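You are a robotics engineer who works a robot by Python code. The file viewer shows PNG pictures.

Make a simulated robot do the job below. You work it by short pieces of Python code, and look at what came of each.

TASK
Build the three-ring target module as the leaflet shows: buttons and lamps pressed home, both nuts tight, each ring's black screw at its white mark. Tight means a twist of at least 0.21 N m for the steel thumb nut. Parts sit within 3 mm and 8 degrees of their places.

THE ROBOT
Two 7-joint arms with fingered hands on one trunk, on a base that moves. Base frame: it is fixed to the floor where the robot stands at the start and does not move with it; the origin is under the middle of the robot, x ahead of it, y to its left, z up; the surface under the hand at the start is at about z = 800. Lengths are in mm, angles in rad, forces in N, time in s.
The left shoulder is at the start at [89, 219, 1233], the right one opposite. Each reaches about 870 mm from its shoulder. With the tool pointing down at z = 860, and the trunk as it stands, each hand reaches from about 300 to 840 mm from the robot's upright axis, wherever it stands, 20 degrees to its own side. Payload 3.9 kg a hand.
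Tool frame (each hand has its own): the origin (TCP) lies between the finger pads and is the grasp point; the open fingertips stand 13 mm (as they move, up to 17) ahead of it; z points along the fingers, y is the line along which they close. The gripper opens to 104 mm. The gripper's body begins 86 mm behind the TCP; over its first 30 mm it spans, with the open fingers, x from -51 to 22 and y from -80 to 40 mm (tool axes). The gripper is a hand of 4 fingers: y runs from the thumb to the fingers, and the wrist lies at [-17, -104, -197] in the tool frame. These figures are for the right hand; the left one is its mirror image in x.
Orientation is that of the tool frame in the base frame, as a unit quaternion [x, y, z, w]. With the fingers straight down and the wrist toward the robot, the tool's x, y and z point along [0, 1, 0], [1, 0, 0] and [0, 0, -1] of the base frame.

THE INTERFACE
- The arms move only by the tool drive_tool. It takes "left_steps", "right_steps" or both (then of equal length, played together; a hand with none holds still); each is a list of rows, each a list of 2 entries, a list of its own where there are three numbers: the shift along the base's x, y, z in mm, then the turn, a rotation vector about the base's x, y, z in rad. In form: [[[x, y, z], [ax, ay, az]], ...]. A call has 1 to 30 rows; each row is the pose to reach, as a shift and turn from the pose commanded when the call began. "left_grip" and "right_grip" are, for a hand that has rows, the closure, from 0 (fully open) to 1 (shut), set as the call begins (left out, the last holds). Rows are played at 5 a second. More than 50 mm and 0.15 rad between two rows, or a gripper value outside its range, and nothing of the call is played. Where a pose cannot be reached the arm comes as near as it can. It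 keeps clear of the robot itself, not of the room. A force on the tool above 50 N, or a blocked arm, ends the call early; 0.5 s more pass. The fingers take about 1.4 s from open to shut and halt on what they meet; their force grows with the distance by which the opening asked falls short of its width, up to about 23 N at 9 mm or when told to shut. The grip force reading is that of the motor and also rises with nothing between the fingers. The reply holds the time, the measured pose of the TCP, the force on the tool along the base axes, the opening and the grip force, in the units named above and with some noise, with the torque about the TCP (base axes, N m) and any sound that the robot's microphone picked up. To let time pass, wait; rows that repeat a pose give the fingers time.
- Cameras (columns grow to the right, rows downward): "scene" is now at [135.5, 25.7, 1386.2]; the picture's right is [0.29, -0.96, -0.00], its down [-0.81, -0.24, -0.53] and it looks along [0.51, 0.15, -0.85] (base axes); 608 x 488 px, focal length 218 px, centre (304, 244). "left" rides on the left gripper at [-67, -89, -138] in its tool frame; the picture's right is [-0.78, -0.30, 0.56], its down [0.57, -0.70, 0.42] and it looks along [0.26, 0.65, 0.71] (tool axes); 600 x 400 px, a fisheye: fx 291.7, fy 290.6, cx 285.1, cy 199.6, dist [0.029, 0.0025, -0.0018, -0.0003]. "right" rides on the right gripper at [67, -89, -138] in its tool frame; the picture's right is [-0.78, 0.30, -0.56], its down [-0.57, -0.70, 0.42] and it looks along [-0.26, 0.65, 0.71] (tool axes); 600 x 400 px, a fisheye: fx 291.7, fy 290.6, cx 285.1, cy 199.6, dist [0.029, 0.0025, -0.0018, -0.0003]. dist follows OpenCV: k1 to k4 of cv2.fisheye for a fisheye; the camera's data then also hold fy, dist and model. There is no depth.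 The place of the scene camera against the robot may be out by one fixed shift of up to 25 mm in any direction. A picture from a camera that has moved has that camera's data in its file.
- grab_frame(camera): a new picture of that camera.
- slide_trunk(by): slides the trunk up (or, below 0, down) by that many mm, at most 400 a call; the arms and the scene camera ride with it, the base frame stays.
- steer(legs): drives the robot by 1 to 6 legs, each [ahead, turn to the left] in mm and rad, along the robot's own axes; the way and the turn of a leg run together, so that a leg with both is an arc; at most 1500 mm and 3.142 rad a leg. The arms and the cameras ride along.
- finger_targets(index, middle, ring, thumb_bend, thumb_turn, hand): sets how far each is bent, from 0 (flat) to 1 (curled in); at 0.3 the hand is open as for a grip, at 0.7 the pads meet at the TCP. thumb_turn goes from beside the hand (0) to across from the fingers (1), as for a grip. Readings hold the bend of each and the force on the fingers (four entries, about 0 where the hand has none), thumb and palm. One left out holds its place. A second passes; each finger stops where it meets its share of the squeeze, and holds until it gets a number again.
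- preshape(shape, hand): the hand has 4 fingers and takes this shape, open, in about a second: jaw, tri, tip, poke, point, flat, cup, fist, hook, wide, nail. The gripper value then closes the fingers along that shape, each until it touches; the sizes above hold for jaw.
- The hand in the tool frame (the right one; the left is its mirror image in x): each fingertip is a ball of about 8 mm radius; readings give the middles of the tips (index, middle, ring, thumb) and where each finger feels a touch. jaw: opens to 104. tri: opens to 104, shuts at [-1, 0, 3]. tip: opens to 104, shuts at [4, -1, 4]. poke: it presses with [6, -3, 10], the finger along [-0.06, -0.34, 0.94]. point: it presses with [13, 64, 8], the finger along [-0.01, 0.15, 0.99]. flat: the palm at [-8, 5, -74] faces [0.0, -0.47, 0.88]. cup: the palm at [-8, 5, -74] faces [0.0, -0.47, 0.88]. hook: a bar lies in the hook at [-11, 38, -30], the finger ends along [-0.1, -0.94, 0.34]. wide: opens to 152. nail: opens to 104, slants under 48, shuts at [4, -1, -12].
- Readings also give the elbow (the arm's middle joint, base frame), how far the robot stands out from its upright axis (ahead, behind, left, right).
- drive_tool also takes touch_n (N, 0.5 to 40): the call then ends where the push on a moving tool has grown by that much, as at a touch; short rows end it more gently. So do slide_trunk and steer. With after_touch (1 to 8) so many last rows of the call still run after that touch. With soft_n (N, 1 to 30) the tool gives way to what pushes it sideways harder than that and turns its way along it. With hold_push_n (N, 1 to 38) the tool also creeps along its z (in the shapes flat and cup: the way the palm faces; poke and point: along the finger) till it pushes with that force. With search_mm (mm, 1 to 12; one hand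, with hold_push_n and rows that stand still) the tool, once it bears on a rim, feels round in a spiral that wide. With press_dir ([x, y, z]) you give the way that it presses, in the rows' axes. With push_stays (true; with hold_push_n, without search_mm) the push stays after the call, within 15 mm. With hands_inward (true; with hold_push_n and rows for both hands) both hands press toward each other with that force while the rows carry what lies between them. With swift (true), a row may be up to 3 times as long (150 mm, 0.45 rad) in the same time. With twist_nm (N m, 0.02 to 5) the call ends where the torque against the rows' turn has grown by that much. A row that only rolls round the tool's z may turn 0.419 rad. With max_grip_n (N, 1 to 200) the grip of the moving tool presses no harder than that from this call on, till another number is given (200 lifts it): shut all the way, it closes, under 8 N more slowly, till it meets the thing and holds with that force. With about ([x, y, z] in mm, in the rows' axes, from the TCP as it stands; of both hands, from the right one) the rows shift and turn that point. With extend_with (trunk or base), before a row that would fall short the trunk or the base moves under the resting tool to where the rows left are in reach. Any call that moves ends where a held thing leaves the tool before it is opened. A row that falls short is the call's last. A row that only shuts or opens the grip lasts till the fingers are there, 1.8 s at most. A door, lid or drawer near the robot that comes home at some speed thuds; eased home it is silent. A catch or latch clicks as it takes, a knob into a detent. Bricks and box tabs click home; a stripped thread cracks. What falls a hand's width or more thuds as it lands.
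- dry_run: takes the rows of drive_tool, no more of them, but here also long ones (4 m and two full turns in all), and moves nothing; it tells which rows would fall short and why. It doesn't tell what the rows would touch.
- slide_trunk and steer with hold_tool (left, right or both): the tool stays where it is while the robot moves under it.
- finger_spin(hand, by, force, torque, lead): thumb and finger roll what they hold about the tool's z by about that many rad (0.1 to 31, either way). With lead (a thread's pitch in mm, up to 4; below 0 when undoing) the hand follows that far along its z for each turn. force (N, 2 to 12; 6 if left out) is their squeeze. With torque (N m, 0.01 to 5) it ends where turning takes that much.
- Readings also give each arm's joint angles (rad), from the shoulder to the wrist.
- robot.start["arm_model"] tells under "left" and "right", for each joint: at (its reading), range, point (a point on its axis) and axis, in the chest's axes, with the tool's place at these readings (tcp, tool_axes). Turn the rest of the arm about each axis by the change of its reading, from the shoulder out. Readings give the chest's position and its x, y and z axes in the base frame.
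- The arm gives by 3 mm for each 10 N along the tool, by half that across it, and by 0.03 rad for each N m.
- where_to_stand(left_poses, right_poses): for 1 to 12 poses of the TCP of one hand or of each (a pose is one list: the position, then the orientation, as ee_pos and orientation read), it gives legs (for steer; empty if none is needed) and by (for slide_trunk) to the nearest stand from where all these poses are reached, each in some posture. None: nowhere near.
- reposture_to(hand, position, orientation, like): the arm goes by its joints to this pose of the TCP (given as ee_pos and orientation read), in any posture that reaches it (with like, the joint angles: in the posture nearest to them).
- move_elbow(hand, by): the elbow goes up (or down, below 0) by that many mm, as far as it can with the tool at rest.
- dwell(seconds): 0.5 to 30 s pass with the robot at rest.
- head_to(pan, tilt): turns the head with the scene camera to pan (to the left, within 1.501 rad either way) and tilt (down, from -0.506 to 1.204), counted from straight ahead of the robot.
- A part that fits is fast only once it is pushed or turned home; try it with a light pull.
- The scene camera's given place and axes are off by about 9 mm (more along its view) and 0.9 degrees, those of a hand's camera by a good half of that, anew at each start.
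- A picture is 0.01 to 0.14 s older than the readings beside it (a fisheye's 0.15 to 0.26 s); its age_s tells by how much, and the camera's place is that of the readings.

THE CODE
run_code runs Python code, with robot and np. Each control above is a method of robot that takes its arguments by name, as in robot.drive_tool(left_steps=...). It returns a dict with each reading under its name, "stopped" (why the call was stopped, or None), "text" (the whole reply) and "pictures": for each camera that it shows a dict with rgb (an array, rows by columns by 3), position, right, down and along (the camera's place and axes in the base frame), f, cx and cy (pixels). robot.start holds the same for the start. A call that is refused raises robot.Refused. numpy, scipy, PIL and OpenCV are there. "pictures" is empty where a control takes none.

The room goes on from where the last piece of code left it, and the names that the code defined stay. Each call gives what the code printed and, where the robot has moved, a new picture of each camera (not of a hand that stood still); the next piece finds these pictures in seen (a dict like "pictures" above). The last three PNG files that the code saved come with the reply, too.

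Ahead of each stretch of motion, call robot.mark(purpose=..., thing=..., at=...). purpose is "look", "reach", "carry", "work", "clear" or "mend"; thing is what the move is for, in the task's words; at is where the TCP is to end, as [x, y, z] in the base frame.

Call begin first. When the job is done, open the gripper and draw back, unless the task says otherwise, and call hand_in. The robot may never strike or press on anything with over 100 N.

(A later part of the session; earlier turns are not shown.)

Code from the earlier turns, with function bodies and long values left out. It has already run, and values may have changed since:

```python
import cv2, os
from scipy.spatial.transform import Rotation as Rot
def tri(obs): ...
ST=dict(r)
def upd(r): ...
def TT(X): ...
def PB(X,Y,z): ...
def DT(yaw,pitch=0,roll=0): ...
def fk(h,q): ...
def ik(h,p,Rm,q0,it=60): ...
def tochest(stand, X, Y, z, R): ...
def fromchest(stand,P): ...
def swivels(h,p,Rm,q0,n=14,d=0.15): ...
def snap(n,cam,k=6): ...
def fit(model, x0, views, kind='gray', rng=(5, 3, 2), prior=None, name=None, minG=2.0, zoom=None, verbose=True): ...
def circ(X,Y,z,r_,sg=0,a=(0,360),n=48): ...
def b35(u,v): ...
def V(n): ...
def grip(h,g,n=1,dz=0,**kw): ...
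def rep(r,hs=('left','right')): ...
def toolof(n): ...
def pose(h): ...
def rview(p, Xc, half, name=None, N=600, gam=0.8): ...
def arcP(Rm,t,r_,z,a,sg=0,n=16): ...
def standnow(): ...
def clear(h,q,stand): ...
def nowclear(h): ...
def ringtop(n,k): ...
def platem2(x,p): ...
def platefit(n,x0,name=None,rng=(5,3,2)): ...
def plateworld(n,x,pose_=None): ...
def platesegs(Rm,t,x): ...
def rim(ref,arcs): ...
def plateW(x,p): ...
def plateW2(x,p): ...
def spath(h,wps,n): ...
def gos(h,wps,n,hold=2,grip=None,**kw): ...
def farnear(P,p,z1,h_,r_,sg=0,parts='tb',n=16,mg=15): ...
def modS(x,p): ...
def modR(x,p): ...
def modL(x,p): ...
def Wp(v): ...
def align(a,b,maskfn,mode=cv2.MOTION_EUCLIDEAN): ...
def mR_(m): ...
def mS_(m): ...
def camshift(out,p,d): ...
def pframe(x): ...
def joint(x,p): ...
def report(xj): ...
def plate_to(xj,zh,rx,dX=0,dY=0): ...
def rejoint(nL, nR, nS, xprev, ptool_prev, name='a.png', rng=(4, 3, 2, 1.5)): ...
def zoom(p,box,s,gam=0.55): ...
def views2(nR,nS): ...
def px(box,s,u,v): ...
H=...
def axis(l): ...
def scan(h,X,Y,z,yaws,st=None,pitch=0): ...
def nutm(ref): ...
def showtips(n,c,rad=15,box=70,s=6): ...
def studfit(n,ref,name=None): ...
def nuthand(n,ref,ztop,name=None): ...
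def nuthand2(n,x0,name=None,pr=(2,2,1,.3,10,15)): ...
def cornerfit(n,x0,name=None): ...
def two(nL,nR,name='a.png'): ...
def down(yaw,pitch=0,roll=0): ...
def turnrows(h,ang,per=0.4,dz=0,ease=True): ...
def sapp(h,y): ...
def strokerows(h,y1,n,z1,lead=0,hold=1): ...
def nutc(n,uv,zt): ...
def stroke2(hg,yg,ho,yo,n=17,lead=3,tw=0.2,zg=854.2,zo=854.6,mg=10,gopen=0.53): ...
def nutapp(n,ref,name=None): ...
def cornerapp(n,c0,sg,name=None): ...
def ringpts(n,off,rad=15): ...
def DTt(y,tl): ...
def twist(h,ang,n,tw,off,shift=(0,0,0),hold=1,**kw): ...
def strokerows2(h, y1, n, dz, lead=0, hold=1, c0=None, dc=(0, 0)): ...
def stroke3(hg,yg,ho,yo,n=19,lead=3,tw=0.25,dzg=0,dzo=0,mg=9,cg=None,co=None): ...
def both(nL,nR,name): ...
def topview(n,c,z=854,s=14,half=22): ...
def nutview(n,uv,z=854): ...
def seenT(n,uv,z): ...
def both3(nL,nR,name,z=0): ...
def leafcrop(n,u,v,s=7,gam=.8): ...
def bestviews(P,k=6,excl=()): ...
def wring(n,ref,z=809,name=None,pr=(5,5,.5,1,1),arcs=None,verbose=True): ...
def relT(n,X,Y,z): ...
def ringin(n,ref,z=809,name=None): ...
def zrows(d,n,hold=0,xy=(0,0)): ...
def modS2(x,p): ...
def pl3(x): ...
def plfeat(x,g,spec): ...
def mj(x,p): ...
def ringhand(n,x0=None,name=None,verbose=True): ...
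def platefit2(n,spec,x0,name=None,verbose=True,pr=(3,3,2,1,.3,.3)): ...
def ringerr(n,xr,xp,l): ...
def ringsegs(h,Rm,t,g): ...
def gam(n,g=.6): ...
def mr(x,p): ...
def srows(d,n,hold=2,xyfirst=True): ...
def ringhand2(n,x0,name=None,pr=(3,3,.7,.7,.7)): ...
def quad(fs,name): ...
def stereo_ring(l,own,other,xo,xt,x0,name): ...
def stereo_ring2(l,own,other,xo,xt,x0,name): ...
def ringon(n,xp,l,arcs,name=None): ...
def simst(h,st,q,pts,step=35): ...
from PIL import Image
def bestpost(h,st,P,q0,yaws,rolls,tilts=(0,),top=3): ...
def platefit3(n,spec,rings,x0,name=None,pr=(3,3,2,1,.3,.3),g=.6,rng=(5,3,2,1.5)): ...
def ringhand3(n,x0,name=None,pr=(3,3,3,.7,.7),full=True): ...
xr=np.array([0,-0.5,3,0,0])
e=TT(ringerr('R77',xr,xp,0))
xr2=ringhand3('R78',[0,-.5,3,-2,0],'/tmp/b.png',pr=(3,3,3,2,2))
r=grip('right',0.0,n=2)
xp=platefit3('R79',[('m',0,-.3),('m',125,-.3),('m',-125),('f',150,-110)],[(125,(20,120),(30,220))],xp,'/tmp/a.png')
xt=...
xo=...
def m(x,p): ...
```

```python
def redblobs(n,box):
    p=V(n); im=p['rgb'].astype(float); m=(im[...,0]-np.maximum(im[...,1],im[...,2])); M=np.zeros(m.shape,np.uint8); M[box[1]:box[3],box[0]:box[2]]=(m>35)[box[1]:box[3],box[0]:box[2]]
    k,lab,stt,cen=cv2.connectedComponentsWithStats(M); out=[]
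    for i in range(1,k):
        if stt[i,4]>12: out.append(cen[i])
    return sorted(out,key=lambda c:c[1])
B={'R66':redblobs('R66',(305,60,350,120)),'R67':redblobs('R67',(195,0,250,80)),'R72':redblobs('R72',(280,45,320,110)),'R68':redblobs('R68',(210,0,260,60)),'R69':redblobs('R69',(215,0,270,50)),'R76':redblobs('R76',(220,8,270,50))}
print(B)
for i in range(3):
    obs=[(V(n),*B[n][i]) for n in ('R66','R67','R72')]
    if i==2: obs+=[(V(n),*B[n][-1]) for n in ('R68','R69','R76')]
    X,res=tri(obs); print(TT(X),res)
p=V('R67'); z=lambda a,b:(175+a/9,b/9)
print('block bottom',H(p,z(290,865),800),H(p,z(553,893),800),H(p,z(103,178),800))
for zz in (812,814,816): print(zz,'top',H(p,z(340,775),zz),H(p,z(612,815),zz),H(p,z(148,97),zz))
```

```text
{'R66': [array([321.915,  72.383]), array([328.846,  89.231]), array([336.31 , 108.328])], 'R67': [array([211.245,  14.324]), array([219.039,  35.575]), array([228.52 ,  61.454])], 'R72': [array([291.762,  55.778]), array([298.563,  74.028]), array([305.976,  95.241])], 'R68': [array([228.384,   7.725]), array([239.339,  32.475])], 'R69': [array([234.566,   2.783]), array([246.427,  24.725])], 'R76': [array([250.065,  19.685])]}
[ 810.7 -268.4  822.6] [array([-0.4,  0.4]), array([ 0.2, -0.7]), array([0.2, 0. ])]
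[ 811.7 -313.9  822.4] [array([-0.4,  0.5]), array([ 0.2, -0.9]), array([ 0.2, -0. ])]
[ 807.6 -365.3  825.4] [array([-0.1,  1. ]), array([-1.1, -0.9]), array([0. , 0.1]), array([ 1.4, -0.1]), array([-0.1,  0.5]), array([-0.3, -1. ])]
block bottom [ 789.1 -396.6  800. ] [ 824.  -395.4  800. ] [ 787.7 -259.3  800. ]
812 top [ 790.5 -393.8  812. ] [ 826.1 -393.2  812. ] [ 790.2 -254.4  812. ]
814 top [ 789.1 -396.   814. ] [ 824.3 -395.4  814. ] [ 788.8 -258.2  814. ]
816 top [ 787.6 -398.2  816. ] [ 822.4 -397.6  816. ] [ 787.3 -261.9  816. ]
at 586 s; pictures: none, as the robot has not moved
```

```python
WALL=874; LA=np.array([514.,800]); LB=np.array([673.,1063]); LC=np.array([696.,803])
deep=standnow(); print(deep)
q0=np.array([1.23, 0.28, -1.71, 0.79, 2.4, -0.65, -1.52])
for y,rl in ((85,0),(88,0),(88,-2),(90,-3),(90,-4),(93,-5),(97,-8)):
    for Y in (-369,-286):
        p_,Rm=tochest(deep,806.5,Y,830,DT(y,0,rl)); qs=swivels('right',p_,Rm,ik('right',p_,Rm,q0,200)[0],n=8,d=.15)
        out=[(round(q[2],2),round(q[4],2),int(fromchest(deep,fk('right',q)[2][3])[2]),clear('right',q,deep)[0][::-1]) for q in sorted(qs,key=lambda q:q[2])][::2]
        print(y,rl,Y,[(float(a),float(b),c,d) for a,b,c,d in out])
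```

```text
(np.float64(200.8434250917157), np.float64(-301.9854609040449), np.float64(-0.35398532117164194), 1336.8)
85 0 -369 [(-1.95, 2.81, 1261, (10, 'fore2/W')), (-1.8, 2.59, 1253, (14, 'ringf/W')), (-1.64, 2.37, 1241, (14, 'ringf/W')), (-1.48, 2.15, 1226, (14, 'ringf/W')), (-1.31, 1.94, 1207, (13, 'fore2/L')), (-1.12, 1.74, 1188, (1, 'fore2/L'))]
85 0 -286 [(-1.95, 2.78, 1245, (14, 'ringf/W')), (-1.8, 2.56, 1240, (14, 'ringf/W')), (-1.64, 2.33, 1231, (14, 'ringf/W')), (-1.49, 2.1, 1219, (14, 'ringf/W')), (-1.32, 1.88, 1203, (10, 'fore2/L')), (-1.13, 1.67, 1186, (0, 'fore2/L'))]
88 0 -369 [(-1.93, 2.8, 1255, (4, 'fore2/W')), (-1.77, 2.58, 1247, (10, 'fore2/W')), (-1.61, 2.36, 1236, (14, 'wr/W')), (-1.44, 2.14, 1222, (14, 'wr/W')), (-1.26, 1.93, 1204, (14, 'wr/W')), (-1.08, 1.73, 1186, (2, 'fore2/L'))]
88 0 -286 [(-1.96, 2.81, 1236, (9, 'fore2/W')), (-1.83, 2.65, 1235, (12, 'fore2/W')), (-1.67, 2.42, 1230, (14, 'wr/W')), (-1.51, 2.2, 1221, (14, 'wr/W')), (-1.34, 1.98, 1208, (14, 'wr/W')), (-1.16, 1.76, 1194, (7, 'fore2/L')), (-0.97, 1.55, 1180, (-2, 'fore2/L'))]
88 -2 -369 [(-1.94, 2.8, 1262, (12, 'fore2/W')), (-1.79, 2.58, 1253, (18, 'fore2/W')), (-1.64, 2.36, 1241, (18, 'ringf/W')), (-1.48, 2.14, 1225, (18, 'ringf/W')), (-1.3, 1.93, 1207, (12, 'fore2/L')), (-1.12, 1.73, 1187, (0, 'fore2/L'))]
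88 -2 -286 [(-1.97, 2.81, 1248, (18, 'fore2/W')), (-1.87, 2.66, 1245, (18, 'ringf/W')), (-1.72, 2.43, 1237, (18, 'ringf/W')), (-1.56, 2.2, 1226, (18, 'ringf/W')), (-1.4, 1.98, 1211, (15, 'fore2/L')), (-1.22, 1.77, 1194, (4, 'fore2/L')), (-1.04, 1.56, 1177, (-5, 'fore2/L'))]
90 -3 -369 [(-1.93, 2.79, 1261, (12, 'fore2/W')), (-1.78, 2.57, 1253, (18, 'fore2/W')), (-1.63, 2.35, 1240, (20, 'ringf/W')), (-1.47, 2.13, 1225, (20, 'ringf/W')), (-1.29, 1.93, 1206, (12, 'fore2/L')), (-1.11, 1.73, 1186, (0, 'fore2/L'))]
90 -3 -286 [(-1.97, 2.81, 1247, (17, 'fore2/W')), (-1.86, 2.65, 1244, (20, 'ringf/W')), (-1.71, 2.42, 1237, (20, 'ringf/W')), (-1.55, 2.2, 1225, (20, 'ringf/W')), (-1.39, 1.97, 1210, (15, 'fore2/L')), (-1.21, 1.76, 1193, (4, 'fore2/L')), (-1.02, 1.56, 1176, (-5, 'fore2/L'))]
90 -4 -369 [(-1.94, 2.79, 1264, (15, 'fore2/W')), (-1.79, 2.57, 1255, (21, 'ringf/W')), (-1.64, 2.35, 1243, (21, 'ringf/W')), (-1.48, 2.13, 1226, (21, 'ringf/W')), (-1.31, 1.92, 1207, (10, 'fore2/L')), (-1.12, 1.73, 1186, (0, 'fore2/L'))]
90 -4 -286 [(-1.98, 2.81, 1252, (21, 'ringf/W')), (-1.87, 2.65, 1248, (21, 'ringf/W')), (-1.73, 2.42, 1240, (21, 'ringf/W')), (-1.58, 2.2, 1227, (21, 'ringf/W')), (-1.41, 1.97, 1212, (13, 'fore2/L')), (-1.24, 1.76, 1194, (3, 'fore2/L')), (-1.05, 1.56, 1176, (-7, 'fore2/L'))]
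93 -5 -369 [(-1.92, 2.78, 1262, (13, 'fore2/W')), (-1.77, 2.56, 1253, (19, 'fore2/W')), (-1.62, 2.34, 1240, (22, 'wr/W')), (-1.46, 2.12, 1224, (22, 'wr/W')), (-1.28, 1.92, 1205, (11, 'fore2/L')), (-1.1, 1.72, 1184, (0, 'fore2/L'))]
93 -5 -286 [(-1.97, 2.81, 1249, (19, 'fore2/W')), (-1.85, 2.64, 1245, (22, 'wr/W')), (-1.7, 2.41, 1237, (22, 'wr/W')), (-1.55, 2.19, 1225, (22, 'wr/W')), (-1.38, 1.96, 1209, (14, 'fore2/L')), (-1.2, 1.75, 1192, (3, 'fore2/L')), (-1.02, 1.55, 1175, (-6, 'fore2/L'))]
97 -8 -369 [(-1.94, 2.81, 1265, (15, 'fore2/W')), (-1.84, 2.66, 1259, (20, 'fore2/W')), (-1.69, 2.43, 1247, (25, 'wr/W')), (-1.53, 2.22, 1232, (25, 'wr/W')), (-1.36, 2.01, 1213, (14, 'fore2/L')), (-1.18, 1.81, 1193, (2, 'fore2/L')), (-0.99, 1.61, 1172, (-8, 'fore2/L'))]
97 -8 -286 [(-1.96, 2.81, 1252, (22, 'fore2/W')), (-1.84, 2.62, 1247, (25, 'wr/W')), (-1.69, 2.4, 1238, (25, 'wr/W')), (-1.54, 2.17, 1225, (22, 'fore2/L')), (-1.38, 1.95, 1208, (12, 'fore2/L')), (-1.2, 1.74, 1190, (1, 'fore2/L')), (-1.01, 1.54, 1172, (-8, 'fore2/L'))]
at 586 s; pictures: none, as the robot has not moved
```

```python
RL=DT(89,0,-2.5)
qR=np.array(ST['right_joint angles']); p0,R0_=pose('right')
P1=[(TT(p0),R0_),((397,-358,878),R0_),((442,-465,884),RL),((475,-560,890),RL),((565,-605,900),RL),((720,-605,900),RL),((795,-550,890),RL)]
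q1=simst('right',deep,qR,P1)
p_,Rm=tochest(deep,795,-550,890,RL)
P2=[((795,-550,890),RL),((805,-440,870),RL),((806,-371,858),RL),((806,-371,829),RL),((806,-329,829),RL),((806,-287,829),RL)]
for q in sorted(swivels('right',p_,Rm,q1,n=6,d=.25),key=lambda q:q[2])[:7:2]:
    print('start',q.round(2),fromchest(deep,fk('right',q)[2][3]).round()); simst('right',deep,q,P2)
```

```text
[ 397 -358  878] True [-0.02  1.1  -1.27  2.44  0.37 -0.71 -0.2 ] elbow [ 272. -770. 1180.] worst (111, 'ringf/L') end [('ringf/L', 111), ('mid/L', 117)]
  [ 442 -465  884] True [ 0.29  1.52 -1.41  2.46  0.79 -0.37 -0.44] elbow [ 315. -811. 1299.] worst (78, 'ringf/L') end [('ringf/L', 78), ('mid/L', 83)]
  [ 475 -560  890] True [ 0.64  1.72 -1.56  2.36  1.81 -0.34 -1.29] elbow [ 325. -810. 1367.] worst (64, 'ringf/L') end [('ringf/L', 64), ('mid/L', 68)]
  [ 565 -605  900] True [ 0.73  1.62 -1.41  2.06  2.18 -0.59 -1.54] elbow [ 352. -806. 1354.] worst (33, 'thumb/B1') end [('thumb/B1', 33), ('mid/L', 49)]
  [ 720 -605  900] True [ 0.88  1.23 -1.32  1.49  2.22 -0.88 -1.55] elbow [ 440. -764. 1294.] worst (31, 'thumb/B1') end [('thumb/B1', 31), ('mid/B1', 62)]
  [ 795 -550  890] True [ 0.99  0.92 -1.3   1.14  2.17 -0.96 -1.52] elbow [ 499. -702. 1262.] worst (30, 'fore2/W') end [('fore2/W', 30), ('ringf/W', 31)]
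start [ 1.32  0.85 -1.91  1.02  2.79 -0.85 -1.8 ] [ 539. -666. 1317.]
  [ 805 -440  870] True [ 1.35  0.64 -1.93  1.    2.78 -0.72 -1.66] elbow [ 562. -610. 1303.] worst (12, 'fore2/W') end [('fore2/W', 12), ('wr/W', 18)]
  [ 806 -371  858] True [ 1.35  0.48 -1.94  0.93  2.76 -0.66 -1.57] elbow [ 570. -566. 1290.] worst (14, 'fore2/W') end [('fore2/W', 16), ('ringf/W', 19)]
  [ 806 -371  829] True [ 1.27  0.4  -1.9   0.78  2.74 -0.7  -1.61] elbow [ 563. -552. 1260.] worst (14, 'fore2/W') end [('fore2/W', 14), ('ringf/W', 20)]
  [ 806 -329  829] True [ 1.28  0.3  -1.9   0.72  2.72 -0.68 -1.55] elbow [ 563. -523. 1255.] worst (17, 'fore2/W') end [('fore2/W', 17), ('ringf/W', 20)]
  [ 806 -287  829] True [ 1.28  0.18 -1.89  0.61  2.7  -0.69 -1.5 ] elbow [ 558. -490. 1246.] worst (20, 'ringf/W') end [('ringf/W', 20), ('fore2/W', 21)]
start [ 1.17  0.91 -1.62  1.09  2.47 -0.88 -1.65] [ 520. -689. 1294.]
  [ 805 -440  870] True [ 1.21  0.7  -1.67  1.07  2.42 -0.74 -1.48] elbow [ 547. -635. 1280.] worst (20, 'ringf/W') end [('ringf/W', 20), ('wr/W', 22)]
  [ 806 -371  858] True [ 1.23  0.55 -1.7   1.01  2.39 -0.68 -1.39] elbow [ 559. -592. 1268.] worst (19, 'ringf/W') end [('ringf/W', 19), ('wr/W', 21)]
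  [ 806 -371  829] True [ 1.17  0.46 -1.65  0.86  2.38 -0.71 -1.46] elbow [ 554. -574. 1243.] worst (20, 'ringf/W') end [('ringf/W', 20), ('wr/W', 21)]
  [ 806 -329  829] True [ 1.19  0.36 -1.66  0.81  2.36 -0.69 -1.4 ] elbow [ 556. -546. 1239.] worst (20, 'ringf/W') end [('ringf/W', 20), ('wr/W', 21)]
  [ 806 -287  829] True [ 1.2   0.24 -1.66  0.71  2.34 -0.69 -1.36] elbow [ 555. -511. 1233.] worst (20, 'ringf/W') end [('ringf/W', 20), ('wr/W', 21)]
start [ 0.99  0.92 -1.3   1.14  2.17 -0.96 -1.52] [ 499. -702. 1262.]
  [ 805 -440  870] True [ 1.04  0.72 -1.38  1.12  2.08 -0.83 -1.34] elbow [ 527. -651. 1246.] worst (20, 'ringf/W') end [('ringf/W', 20), ('wr/W', 22)]
  [ 806 -371  858] True [ 1.08  0.57 -1.42  1.06  2.03 -0.76 -1.24] elbow [ 541. -610. 1236.] worst (19, 'ringf/W') end [('ringf/W', 19), ('wr/W', 21)]
  [ 806 -371  829] True [ 1.04  0.48 -1.39  0.92  2.04 -0.78 -1.33] elbow [ 538. -589. 1217.] worst (17, 'fore2/L') end [('fore2/L', 17), ('ringf/W', 20)]
  [ 806 -329  829] True [ 1.06  0.39 -1.41  0.86  2.02 -0.76 -1.28] elbow [ 543. -561. 1215.] worst (16, 'fore2/L') end [('fore2/L', 16), ('ringf/W', 20)]
  [ 806 -287  829] True [ 1.09  0.27 -1.41  0.77  2.   -0.75 -1.25] elbow [ 545. -526. 1212.] worst (15, 'fore2/L') end [('fore2/L', 15), ('ringf/W', 20)]
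start [ 0.8   0.87 -0.97  1.17  1.89 -1.08 -1.43] [ 480. -702. 1223.]
  [ 805 -440  870] True [ 0.87  0.68 -1.07  1.15  1.77 -0.96 -1.26] elbow [ 506. -653. 1206.] worst (20, 'ringf/W') end [('ringf/W', 20), ('wr/W', 22)]
  [ 806 -371  858] True [ 0.91  0.53 -1.12  1.08  1.71 -0.9  -1.17] elbow [ 520. -612. 1197.] worst (18, 'fore2/L') end [('fore2/L', 18), ('ringf/W', 19)]
  [ 806 -371  829] True [ 0.9   0.45 -1.11  0.94  1.73 -0.89 -1.27] elbow [ 520. -591. 1186.] worst (0, 'fore2/L') end [('fore2/L', 0), ('ringf/W', 20)]
  [ 806 -329  829] True [ 0.93  0.36 -1.13  0.89  1.7  -0.86 -1.22] elbow [ 526. -564. 1186.] worst (0, 'fore2/L') end [('fore2/L', 0), ('ringf/W', 20)]
  [ 806 -287  829] True [ 0.97  0.25 -1.15  0.79  1.69 -0.84 -1.19] elbow [ 530. -529. 1187.] worst (0, 'fore2/L') end [('fore2/L', 0), ('ringf/W', 20)]
at 586 s; pictures: none, as the robot has not moved
```

```python
robot.mark(purpose='reach',thing='red lamp',at=PB(806,-369,830).tolist())
wps=[(PB(400,-359,876),R0_),(PB(448,-465,883),RL),(PB(478,-560,890),RL),(PB(565,-603,900),RL),(PB(720,-603,900),RL),(PB(792,-550,888),RL)]
r=gos('right',wps,24); nowclear('right')
p=snap('R80','right')
```

```text
t 591.2 stopped: None
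  right T [ 791.5 -551.7  887. ] yawT 89.0 tiltT [ 2.4 -0. ] F [-0.3  0.2  0. ] Tq [ 0.03 -0.01  0.  ] gap 102.9 gf 0.1 [0.0, 0.0, 0.1, 0.1, 0.0, 0.1]
right [0.88, 0.901, -1.134, 1.155, 2.021, -1.014, -1.475] elbow [ 487.6 -706.9 1241.3] [('ringf/W', 34), ('wr/W', 35), ('palm/W', 36)]
at 591 s; pictures: scene, right
```

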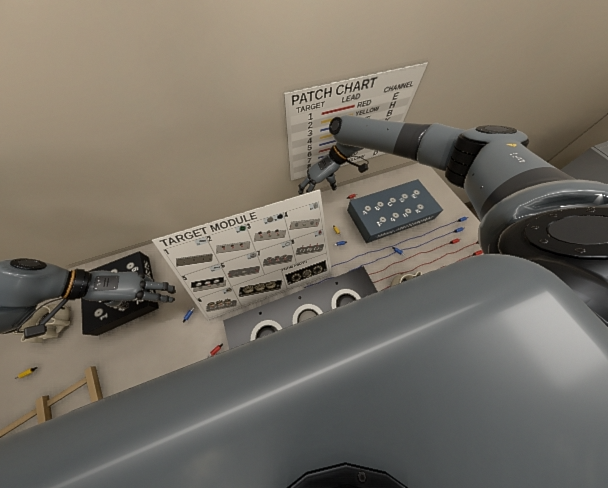

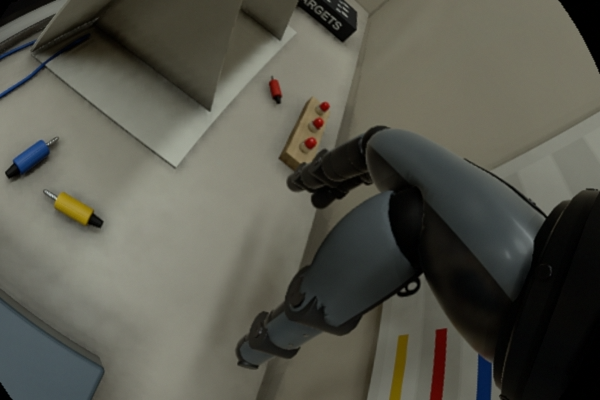

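```python
r=upd(robot.move_elbow(hand='right',by=45)); rep(r,('right',)); nowclear('right')
p=snap('R81','right')
print('yellow',H(p,(45,192),803),H(p,(101,224),806))
b=redblobs('R81',(295,95,340,155)); print(b,[H(p,uv,828) for uv in b])
print('wall foot',H(p,(366,14),800),H(p,(268,398),800),'table edge',H(p,(257,398),800),'strut',H(p,(211,111),803))
Image.fromarray(zoom(p,(265,85,350,185),9,.8)).save('/tmp/b.png')
q=simst('right',standnow(),np.array(ST['right_joint angles']),[(TT(pose('right')[0]),RL)]+P2[1:])
```

```text
t 592.2 stopped: None
  right T [ 792.1 -550.3  887.7] yawT 89.0 tiltT [ 2.6 -0.1] F [-0.6 -0.2  0.4] Tq [-0.04  0.    0.01] gap 102.9 gf 0.0 [0.0, 0.1, 0.0, 0.1, 0.0, 0.1]
right [1.11, 0.918, -1.536, 1.105, 2.388, -0.894, -1.616] elbow [ 512.8 -694.1 1284.8] [('fore2/W', 27), ('wr/W', 33), ('ringf/W', 33)]
yellow [ 638.2 -577.9  803. ] [ 687.5 -571.2  806. ]
[array([324.747, 105.187]), array([318.646, 121.293]), array([310.902, 141.639])] [array([ 804.8, -275.9,  828. ]), array([ 805.4, -320. ,  828. ]), array([ 805.9, -366. ,  828. ])]
wall foot [835.8 653.4 800. ] [ 870.  -626.4  800. ] table edge [ 859.7 -629.5  800. ] strut [ 696.6 -405.5  803. ]
  [ 805 -440  870] True [ 1.16  0.71 -1.59  1.07  2.33 -0.76 -1.45] elbow [ 542. -638. 1272.] worst (20, 'ringf/W') end [('ringf/W', 20), ('wr/W', 22)]
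  [ 806 -371  858] True [ 1.19  0.55 -1.62  1.01  2.29 -0.7  -1.35] elbow [ 554. -595. 1261.] worst (19, 'ringf/W') end [('ringf/W', 19), ('wr/W', 21)]
  [ 806 -371  829] True [ 1.13  0.46 -1.58  0.86  2.29 -0.73 -1.43] elbow [ 549. -576. 1237.] worst (20, 'ringf/W') end [('ringf/W', 20), ('wr/W', 21)]
  [ 806 -329  829] True [ 1.15  0.36 -1.59  0.8   2.27 -0.71 -1.38] elbow [ 552. -547. 1234.] worst (20, 'ringf/W') end [('ringf/W', 20), ('wr/W', 21)]
  [ 806 -287  829] True [ 1.16  0.24 -1.59  0.7   2.25 -0.71 -1.34] elbow [ 551. -512. 1229.] worst (20, 'ringf/W') end [('ringf/W', 20), ('wr/W', 22)]
at 592 s; pictures: scene, b.png
```

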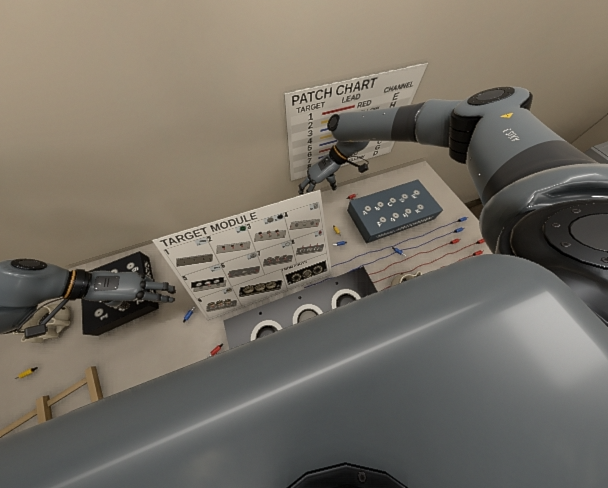

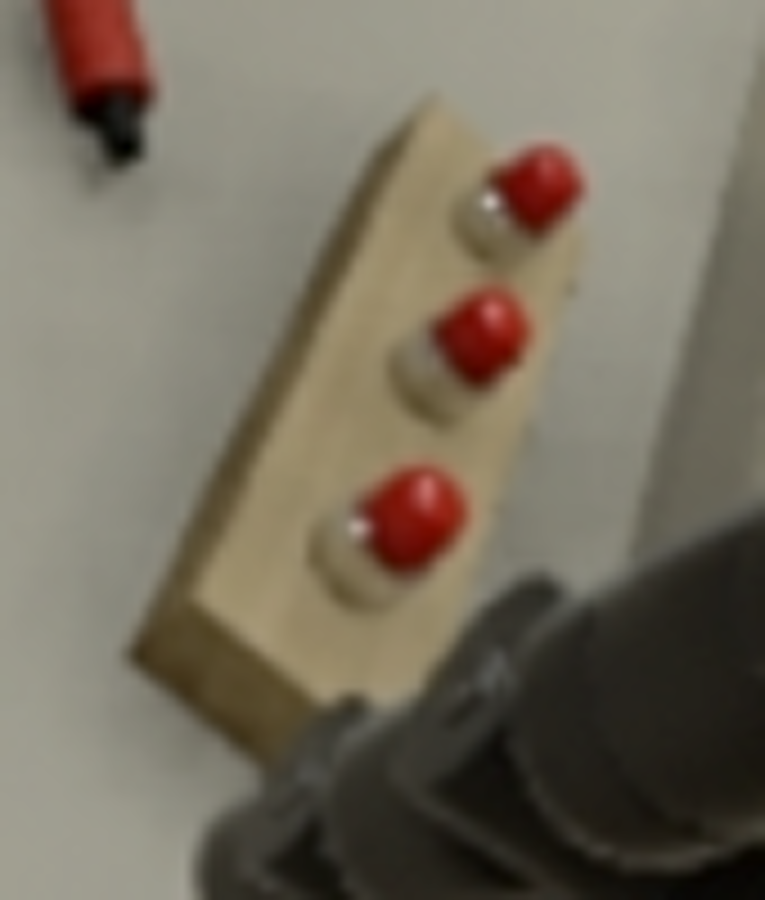

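```python
r=gos('right',[(PB(803,-450,872),RL),(PB(805,-376,856),RL)],10,grip=0.76); nowclear('right'); print(ST['right_fingertips'])
p=snap('R82','right'); Image.fromarray(zoom(p,(200,170,350,330),6,.8)).save('/tmp/b.png')
```

```text
t 594.7 stopped: None
  right T [ 804.2 -376.4  855. ] yawT 88.9 tiltT [ 2.5 -0.1] F [-0.1 -0.1 -0.1] Tq [0.02 0.01 0.01] gap 22.8 gf 0.1 [0.0, 0.1, 0.1, 0.0, 0.0, 0.0]
right [1.185, 0.559, -1.627, 1.014, 2.3, -0.698, -1.363] elbow [ 551.7 -596.8 1260. ] [('ringf/W', 22), ('wr/W', 23), ('wr2/W', 24)]
[[8.9, 20.0, 4.0], [-11.6, 21.0, 3.1], [-30.0, -7.1, -54.6], [-0.1, -21.8, 3.5]]
at 595 s; pictures: scene, right, b.png
```

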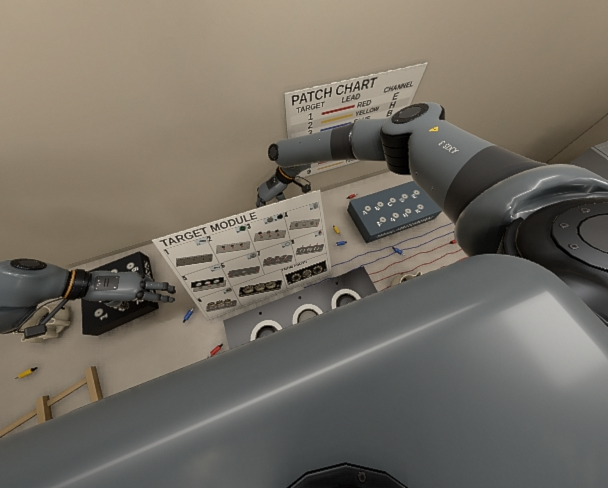

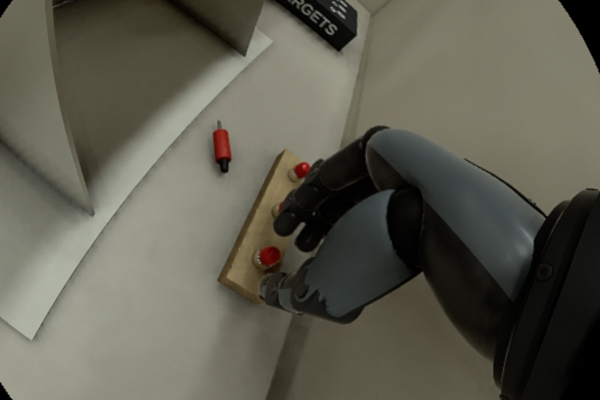

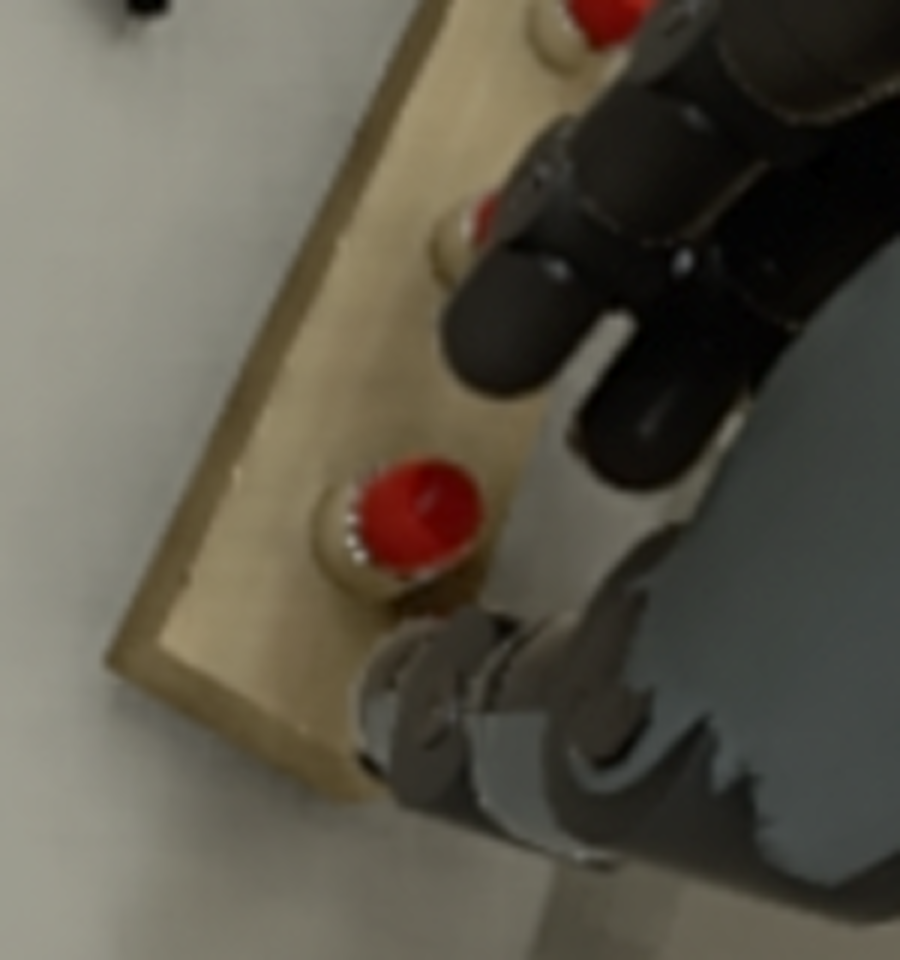

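```python
b82=redblobs('R82',(250,240,290,275)); print(b82)
X,res=tri([(V('R81'),*b[-1]),(V('R82'),*b82[0])]); print(TT(X),res)
X,res=tri([(V('R67'),*B['R67'][-1]),(V('R82'),*b82[0])]); print(TT(X),res)
X,res=tri([(V('R69'),*B['R69'][-1]),(V('R82'),*b82[0]),(V('R81'),*b[-1])]); print(TT(X),res)
def lampdraw(n,X,Y,z0,g,half=20,N=600):
    p=V(n); c=PB(X,Y,z0+10); im=rview(p,c,half,N=N,gam=.7).copy()
    d=c-p['position']; D=np.linalg.norm(d); d/=D; rt=np.cross(d,[0,0,1.]); rt/=np.linalg.norm(rt); dn=np.cross(d,rt)
    for r_,h_ in g:
        P=circ(X,Y,z0+h_,r_,n=40)[0]; v=P-p['position']; v=v/(v@d)[:,None]*D
        for a in v: cv2.circle(im,(int(N/2+(a@rt)*N/2/half),int(N/2+(a@dn)*N/2/half)),1,(0,255,255),-1)
    return im
g=[(7.5,0),(7.5,9),(6,9),(5.5,17),(0.1,21)]
Image.fromarray(np.hstack([lampdraw(n,806,-367,814,g) for n in ('R67','R81','R82')])).save('/tmp/b.png')
```

```text
[array([269.237, 255.271])]
[ 805.  -369.8  830.8] [array([0.3, 0.1]), array([-0.5, -0.2])]
[ 808.1 -366.7  825.7] [array([-0.3, -0.1]), array([0.3, 0.4])]
[ 806.  -367.7  828.1] [array([ 0.6, -0.7]), array([-0.6, -0.9]), array([-0.3,  0.8])]
at 595 s; pictures: b.png
```

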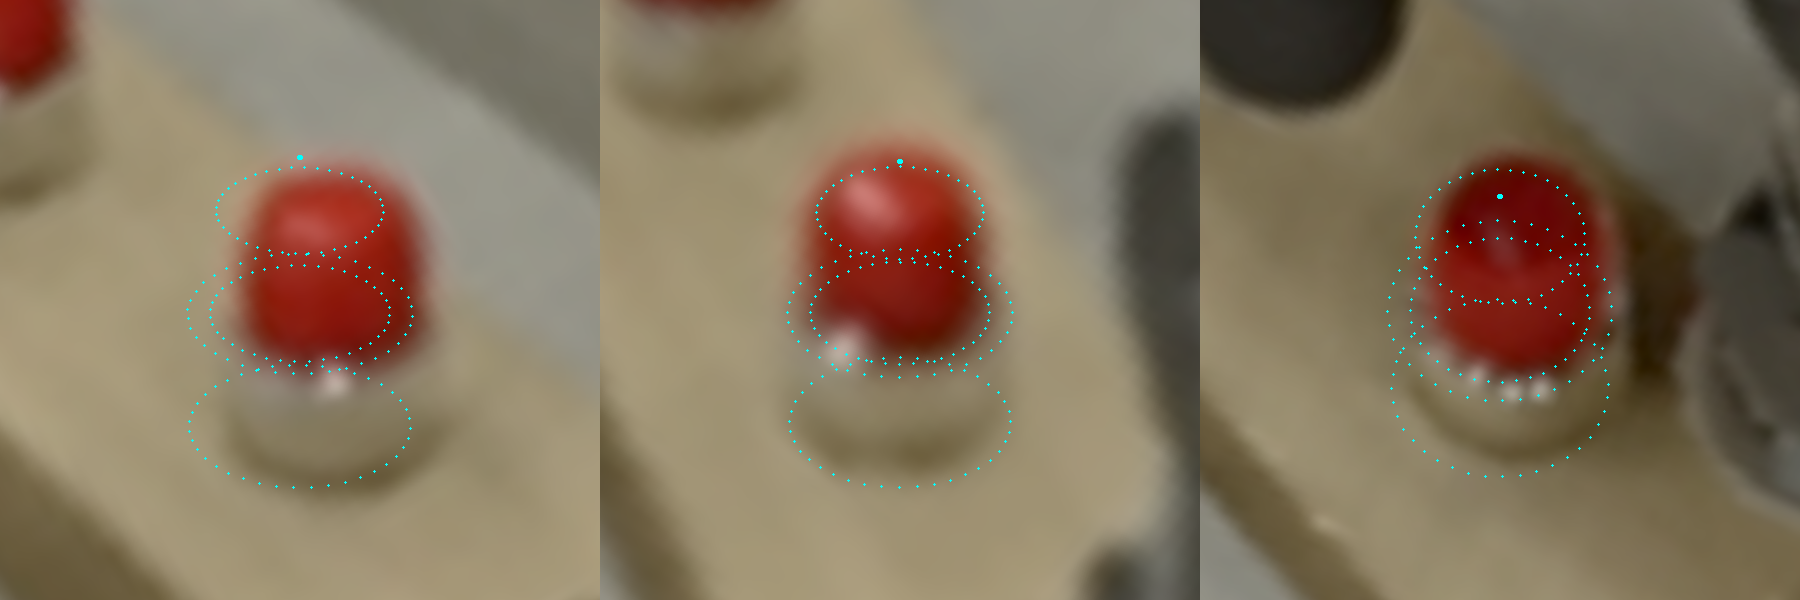

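```python
c=relT('R82',806.7,-368.0,823); p0,R0_=pose('right')
tg=c-R0_.apply([-1.8,1.8,3.7]); d=TT(tg)-TT(p0); print(TT(tg),d)
rows=[[PB(d[0]*k,d[1]*k,z).round(2).tolist(),[0,0,0]] for k,z in ((.35,-3),(.8,-7),(1,-12),(1,-17),(1,-21),(1,-24),(1,-26),(1,-27.3),(1,-28.5),(1,-29.5))]
r=upd(robot.drive_tool(right_steps=rows,touch_n=1.8)); rep(r,('right',)); print(r.get('right_touch'),ST['right_fingertips']); nowclear('right')
p=snap('R83','right'); Image.fromarray(np.hstack([lampdraw('R83',806.7,-368,815,[(7,0),(7,8),(6.2,8),(5.3,16.5),(0.1,20)],half=35,N=900)])).save('/tmp/b.png')
```

```text
[ 803.9 -370.2  826.5] [ -0.3   6.2 -28.5]
t 597.0 stopped: stopped in row 9 (right hand): the force on the tool changed by as much as was asked; the commanded pose now lies on the row's line, as far along as the tool got
  right T [ 804.9 -370.8  829.5] yawT 89.0 tiltT [ 2.4 -0.1] F [-0.6 -0.9  2. ] Tq [0.03 0.   0.  ] gap 24.9 gf 0.0 [1.8, 0.0, 0.1, 0.0, 0.0, 0.0]
[[13.2, 19.7, 13.1], None, None, None] [[8.9, 20.0, 4.0], [-11.6, 21.0, 3.1], [-30.0, -7.1, -54.6], [0.5, -21.1, 1.8]]
right [1.126, 0.468, -1.574, 0.874, 2.276, -0.73, -1.419] elbow [ 550.2 -577.4 1235.4] [('ringf/W', 21), ('wr/W', 23), ('wr2/W', 23)]
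at 597 s; pictures: scene, right, b.png
```

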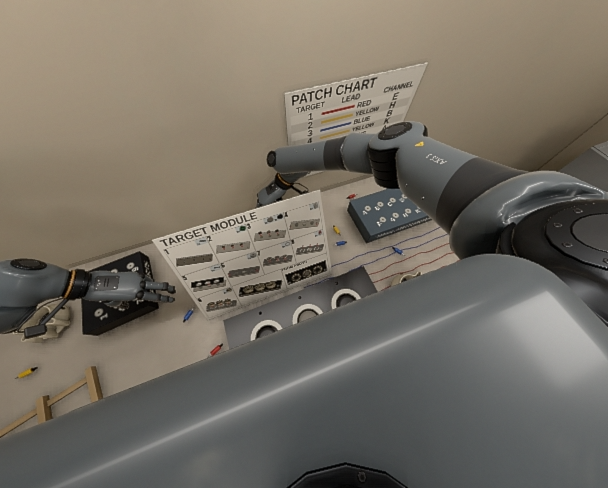

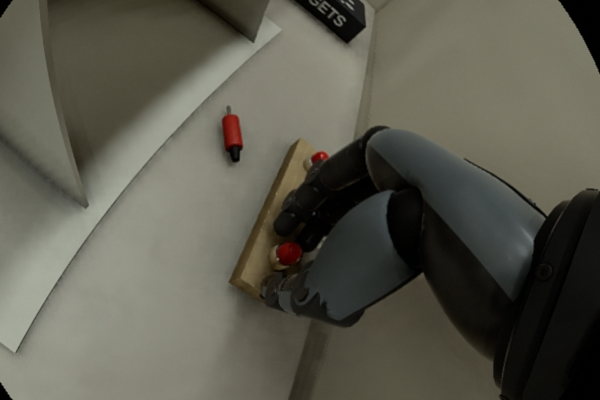

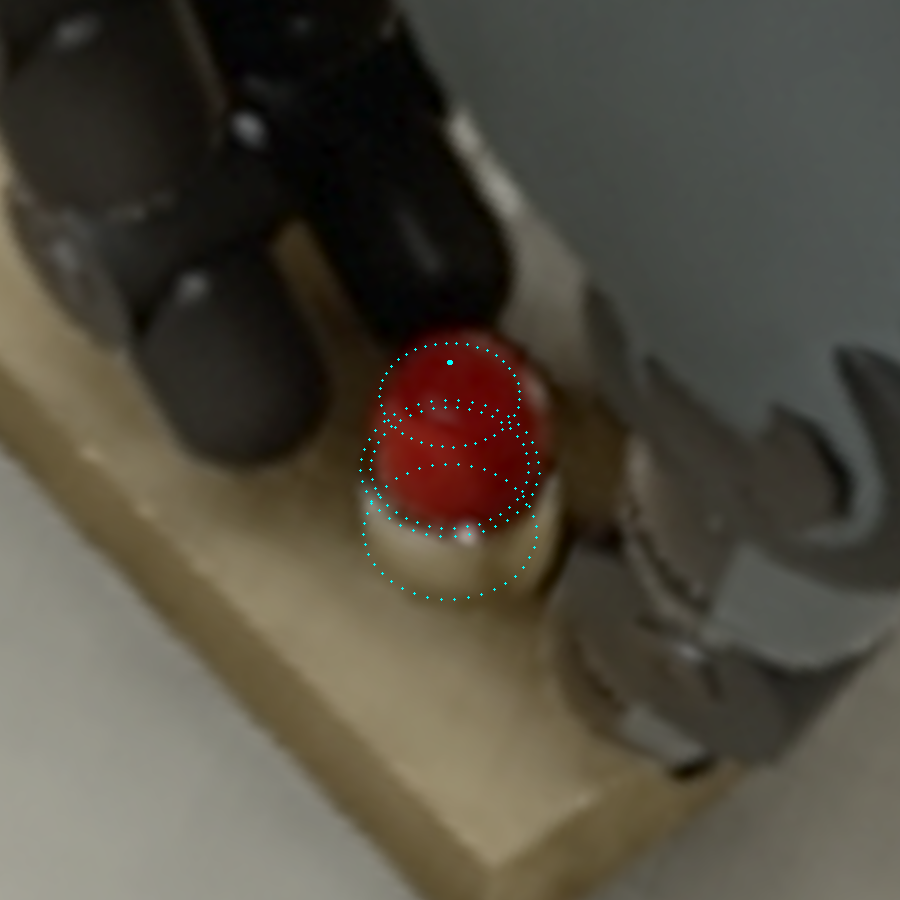

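```python
p0,R0_=toolof('R83'); zb=p0[2]-12.4; print(TT(p0),zb)
def lampmodel(x,p,zb):
    X,Y,rc,rd=x; c=TT(p['position']); a=np.degrees(np.arctan2(c[1]-Y,c[0]-X))
    return [circ(X,Y,zb+8,rd,-1,(a-80,a+80),16)]
G=[(7.5,0),(7.5,8),(6.5,8),(5.6,16),(0.1,20)]
Image.fromarray(np.hstack([lampdraw('R83',806.2,-369.8,zb,G,half=20,N=700),lampdraw('R82',806.2,-369.8,zb,G,half=20,N=700)])).save('/tmp/b.png')
print(R0_.inv().apply(PB(806.2,-369.8,zb+8)-p0))
```

```text
[ 805.2 -371.3  829.8] 817.3981370478242
[-0.761  1.476  4.437]
at 597 s; pictures: b.png
```

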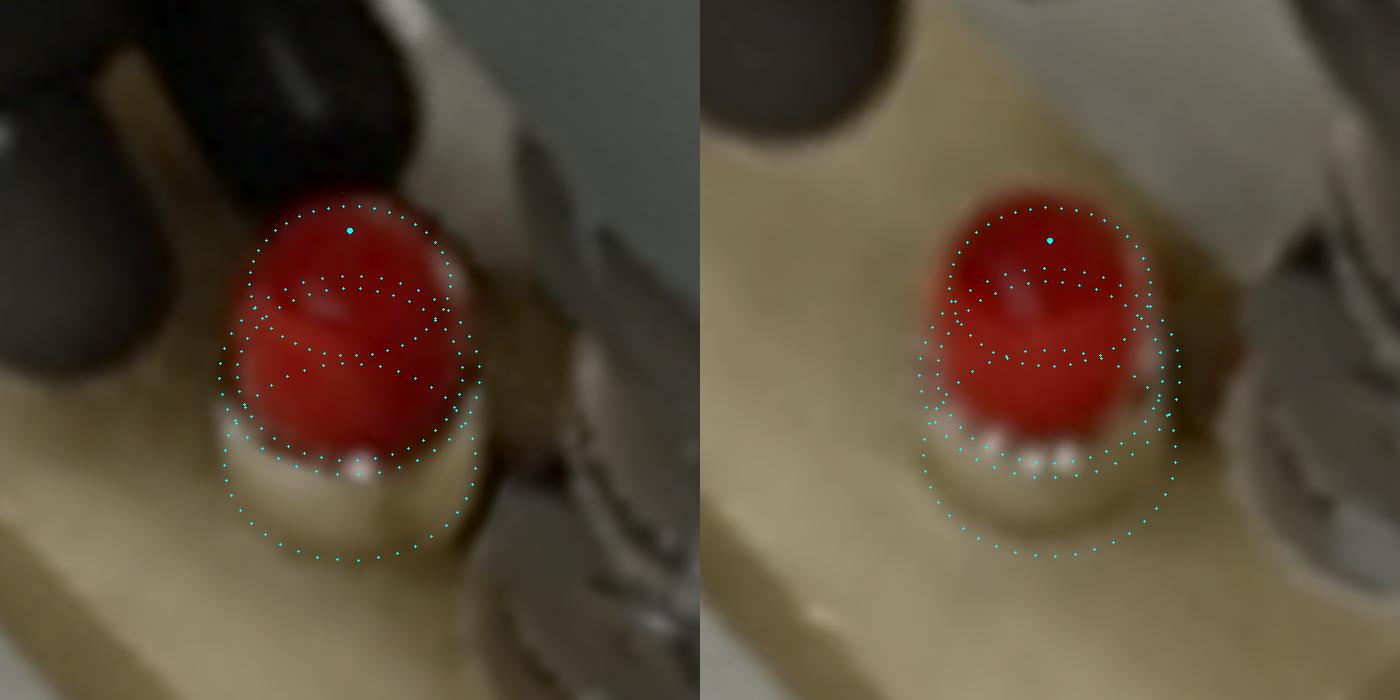

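```python
r=upd(robot.drive_tool(right_steps=[[PB(-0.7,0,0.2).tolist(),[0,0,0]]]*5,right_grip=1.0,max_grip_n=5)); rep(r,('right',)); print(r.get('right_touch'),ST['right_fingertips'],r.get('right_mean force'))
p=snap('R84','right'); Image.fromarray(np.hstack([zoom(V(n),(245,205,335,305),7,.7) for n in ('R83','R84')])).save('/tmp/b.png')
```

```text
t 599.0 stopped: None
  right T [ 804.1 -370.9  830.1] yawT 88.9 tiltT [ 2.5 -0.1] F [0.2 1.3 2.6] Tq [0.04 0.02 0.  ] gap 5.7 gf 4.8 [5.0, 2.3, 0.1, 0.1, 5.0, 0.0]
[[6.1, 6.6, 7.3], [-6.9, 5.2, 4.3], None, [-0.8, -7.0, 4.4]] [[7.2, 9.7, 4.5], [-11.0, 8.6, 4.5], [-30.1, -6.6, -61.9], [0.2, -13.3, 3.2]] [-0.43, 0.9, 1.76]
at 599 s; pictures: scene, right, b.png
```

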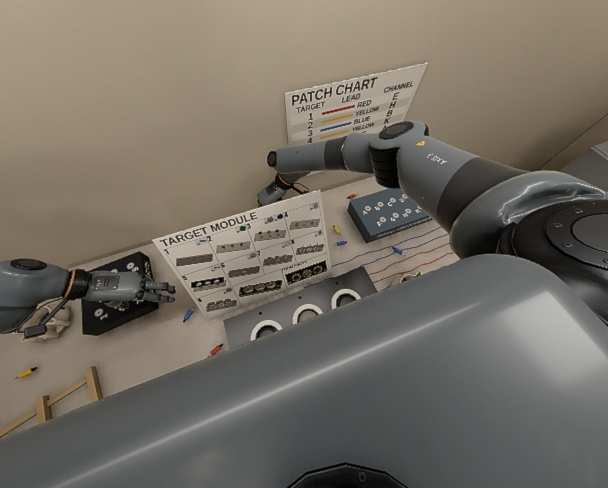

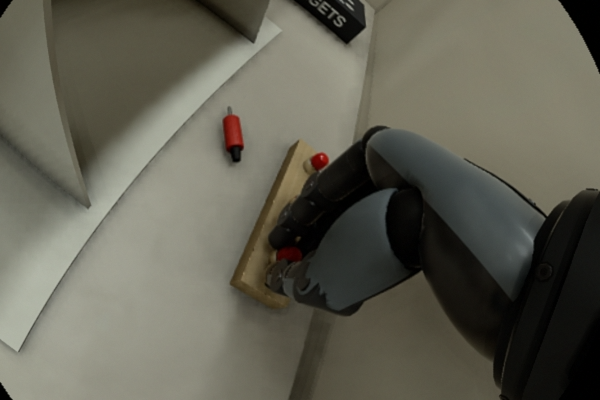

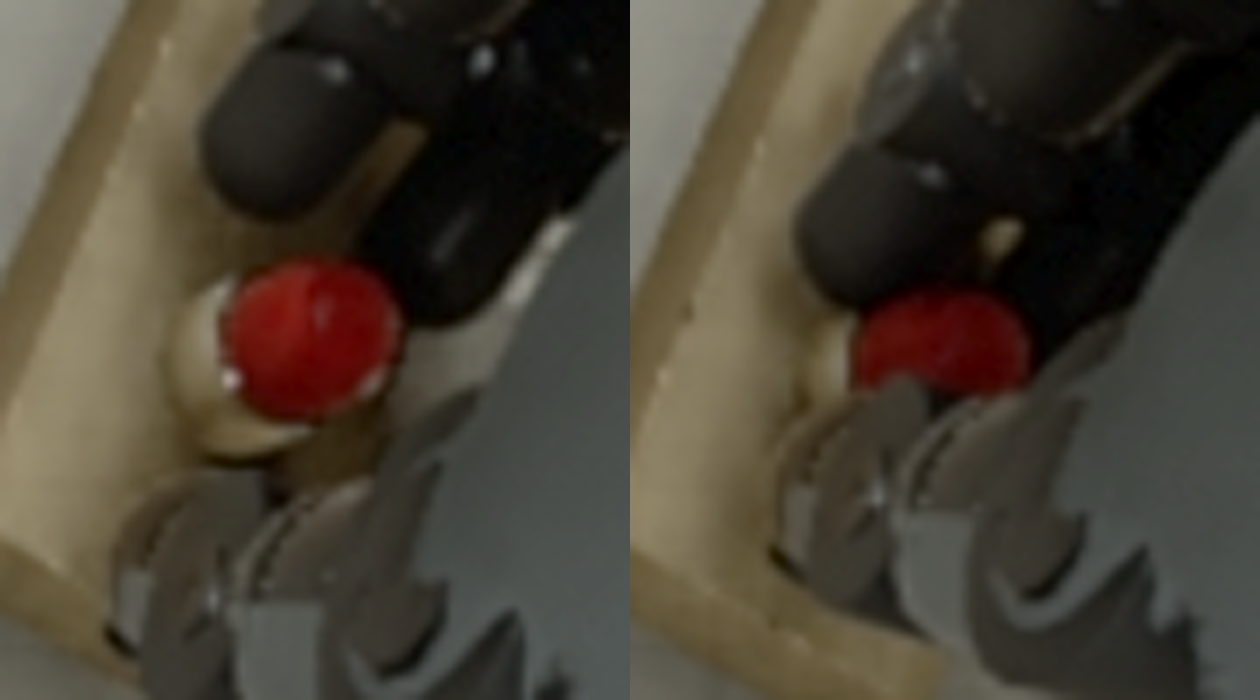

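```python
robot.mark(purpose='carry',thing='red lamp',at=PB(467,-233,856).tolist())
r=upd(robot.drive_tool(right_steps=srows((0,0,30),6,2))); rep(r,('right',)); print(r.get('right_touch'),ST['right_fingertips'],r.get('right_mean force'))
p=snap('R85','right',8); Image.fromarray(np.hstack([zoom(V(n),(245,215,325,305),8,.7) for n in ('R83','R84','R85')])).save('/tmp/b.png')
```

```text
t 600.7 stopped: None
  right T [ 803.3 -370.8  859.6] yawT 88.9 tiltT [ 2.6 -0.1] F [-0.7 -0.2 -0.6] Tq [0.03 0.   0.  ] gap 5.7 gf 5.1 [3.4, 2.3, 0.0, 0.0, 5.1, 0.1]
[[4.5, 5.6, 5.2], [-6.3, 5.8, 4.0], None, [-0.8, -7.5, 3.5]] [[7.2, 9.7, 4.5], [-11.0, 8.6, 4.5], [-30.1, -4.8, -61.7], [0.1, -13.8, 2.6]] [-0.26, -0.18, 0.07]
at 601 s; pictures: scene, right, b.png
```

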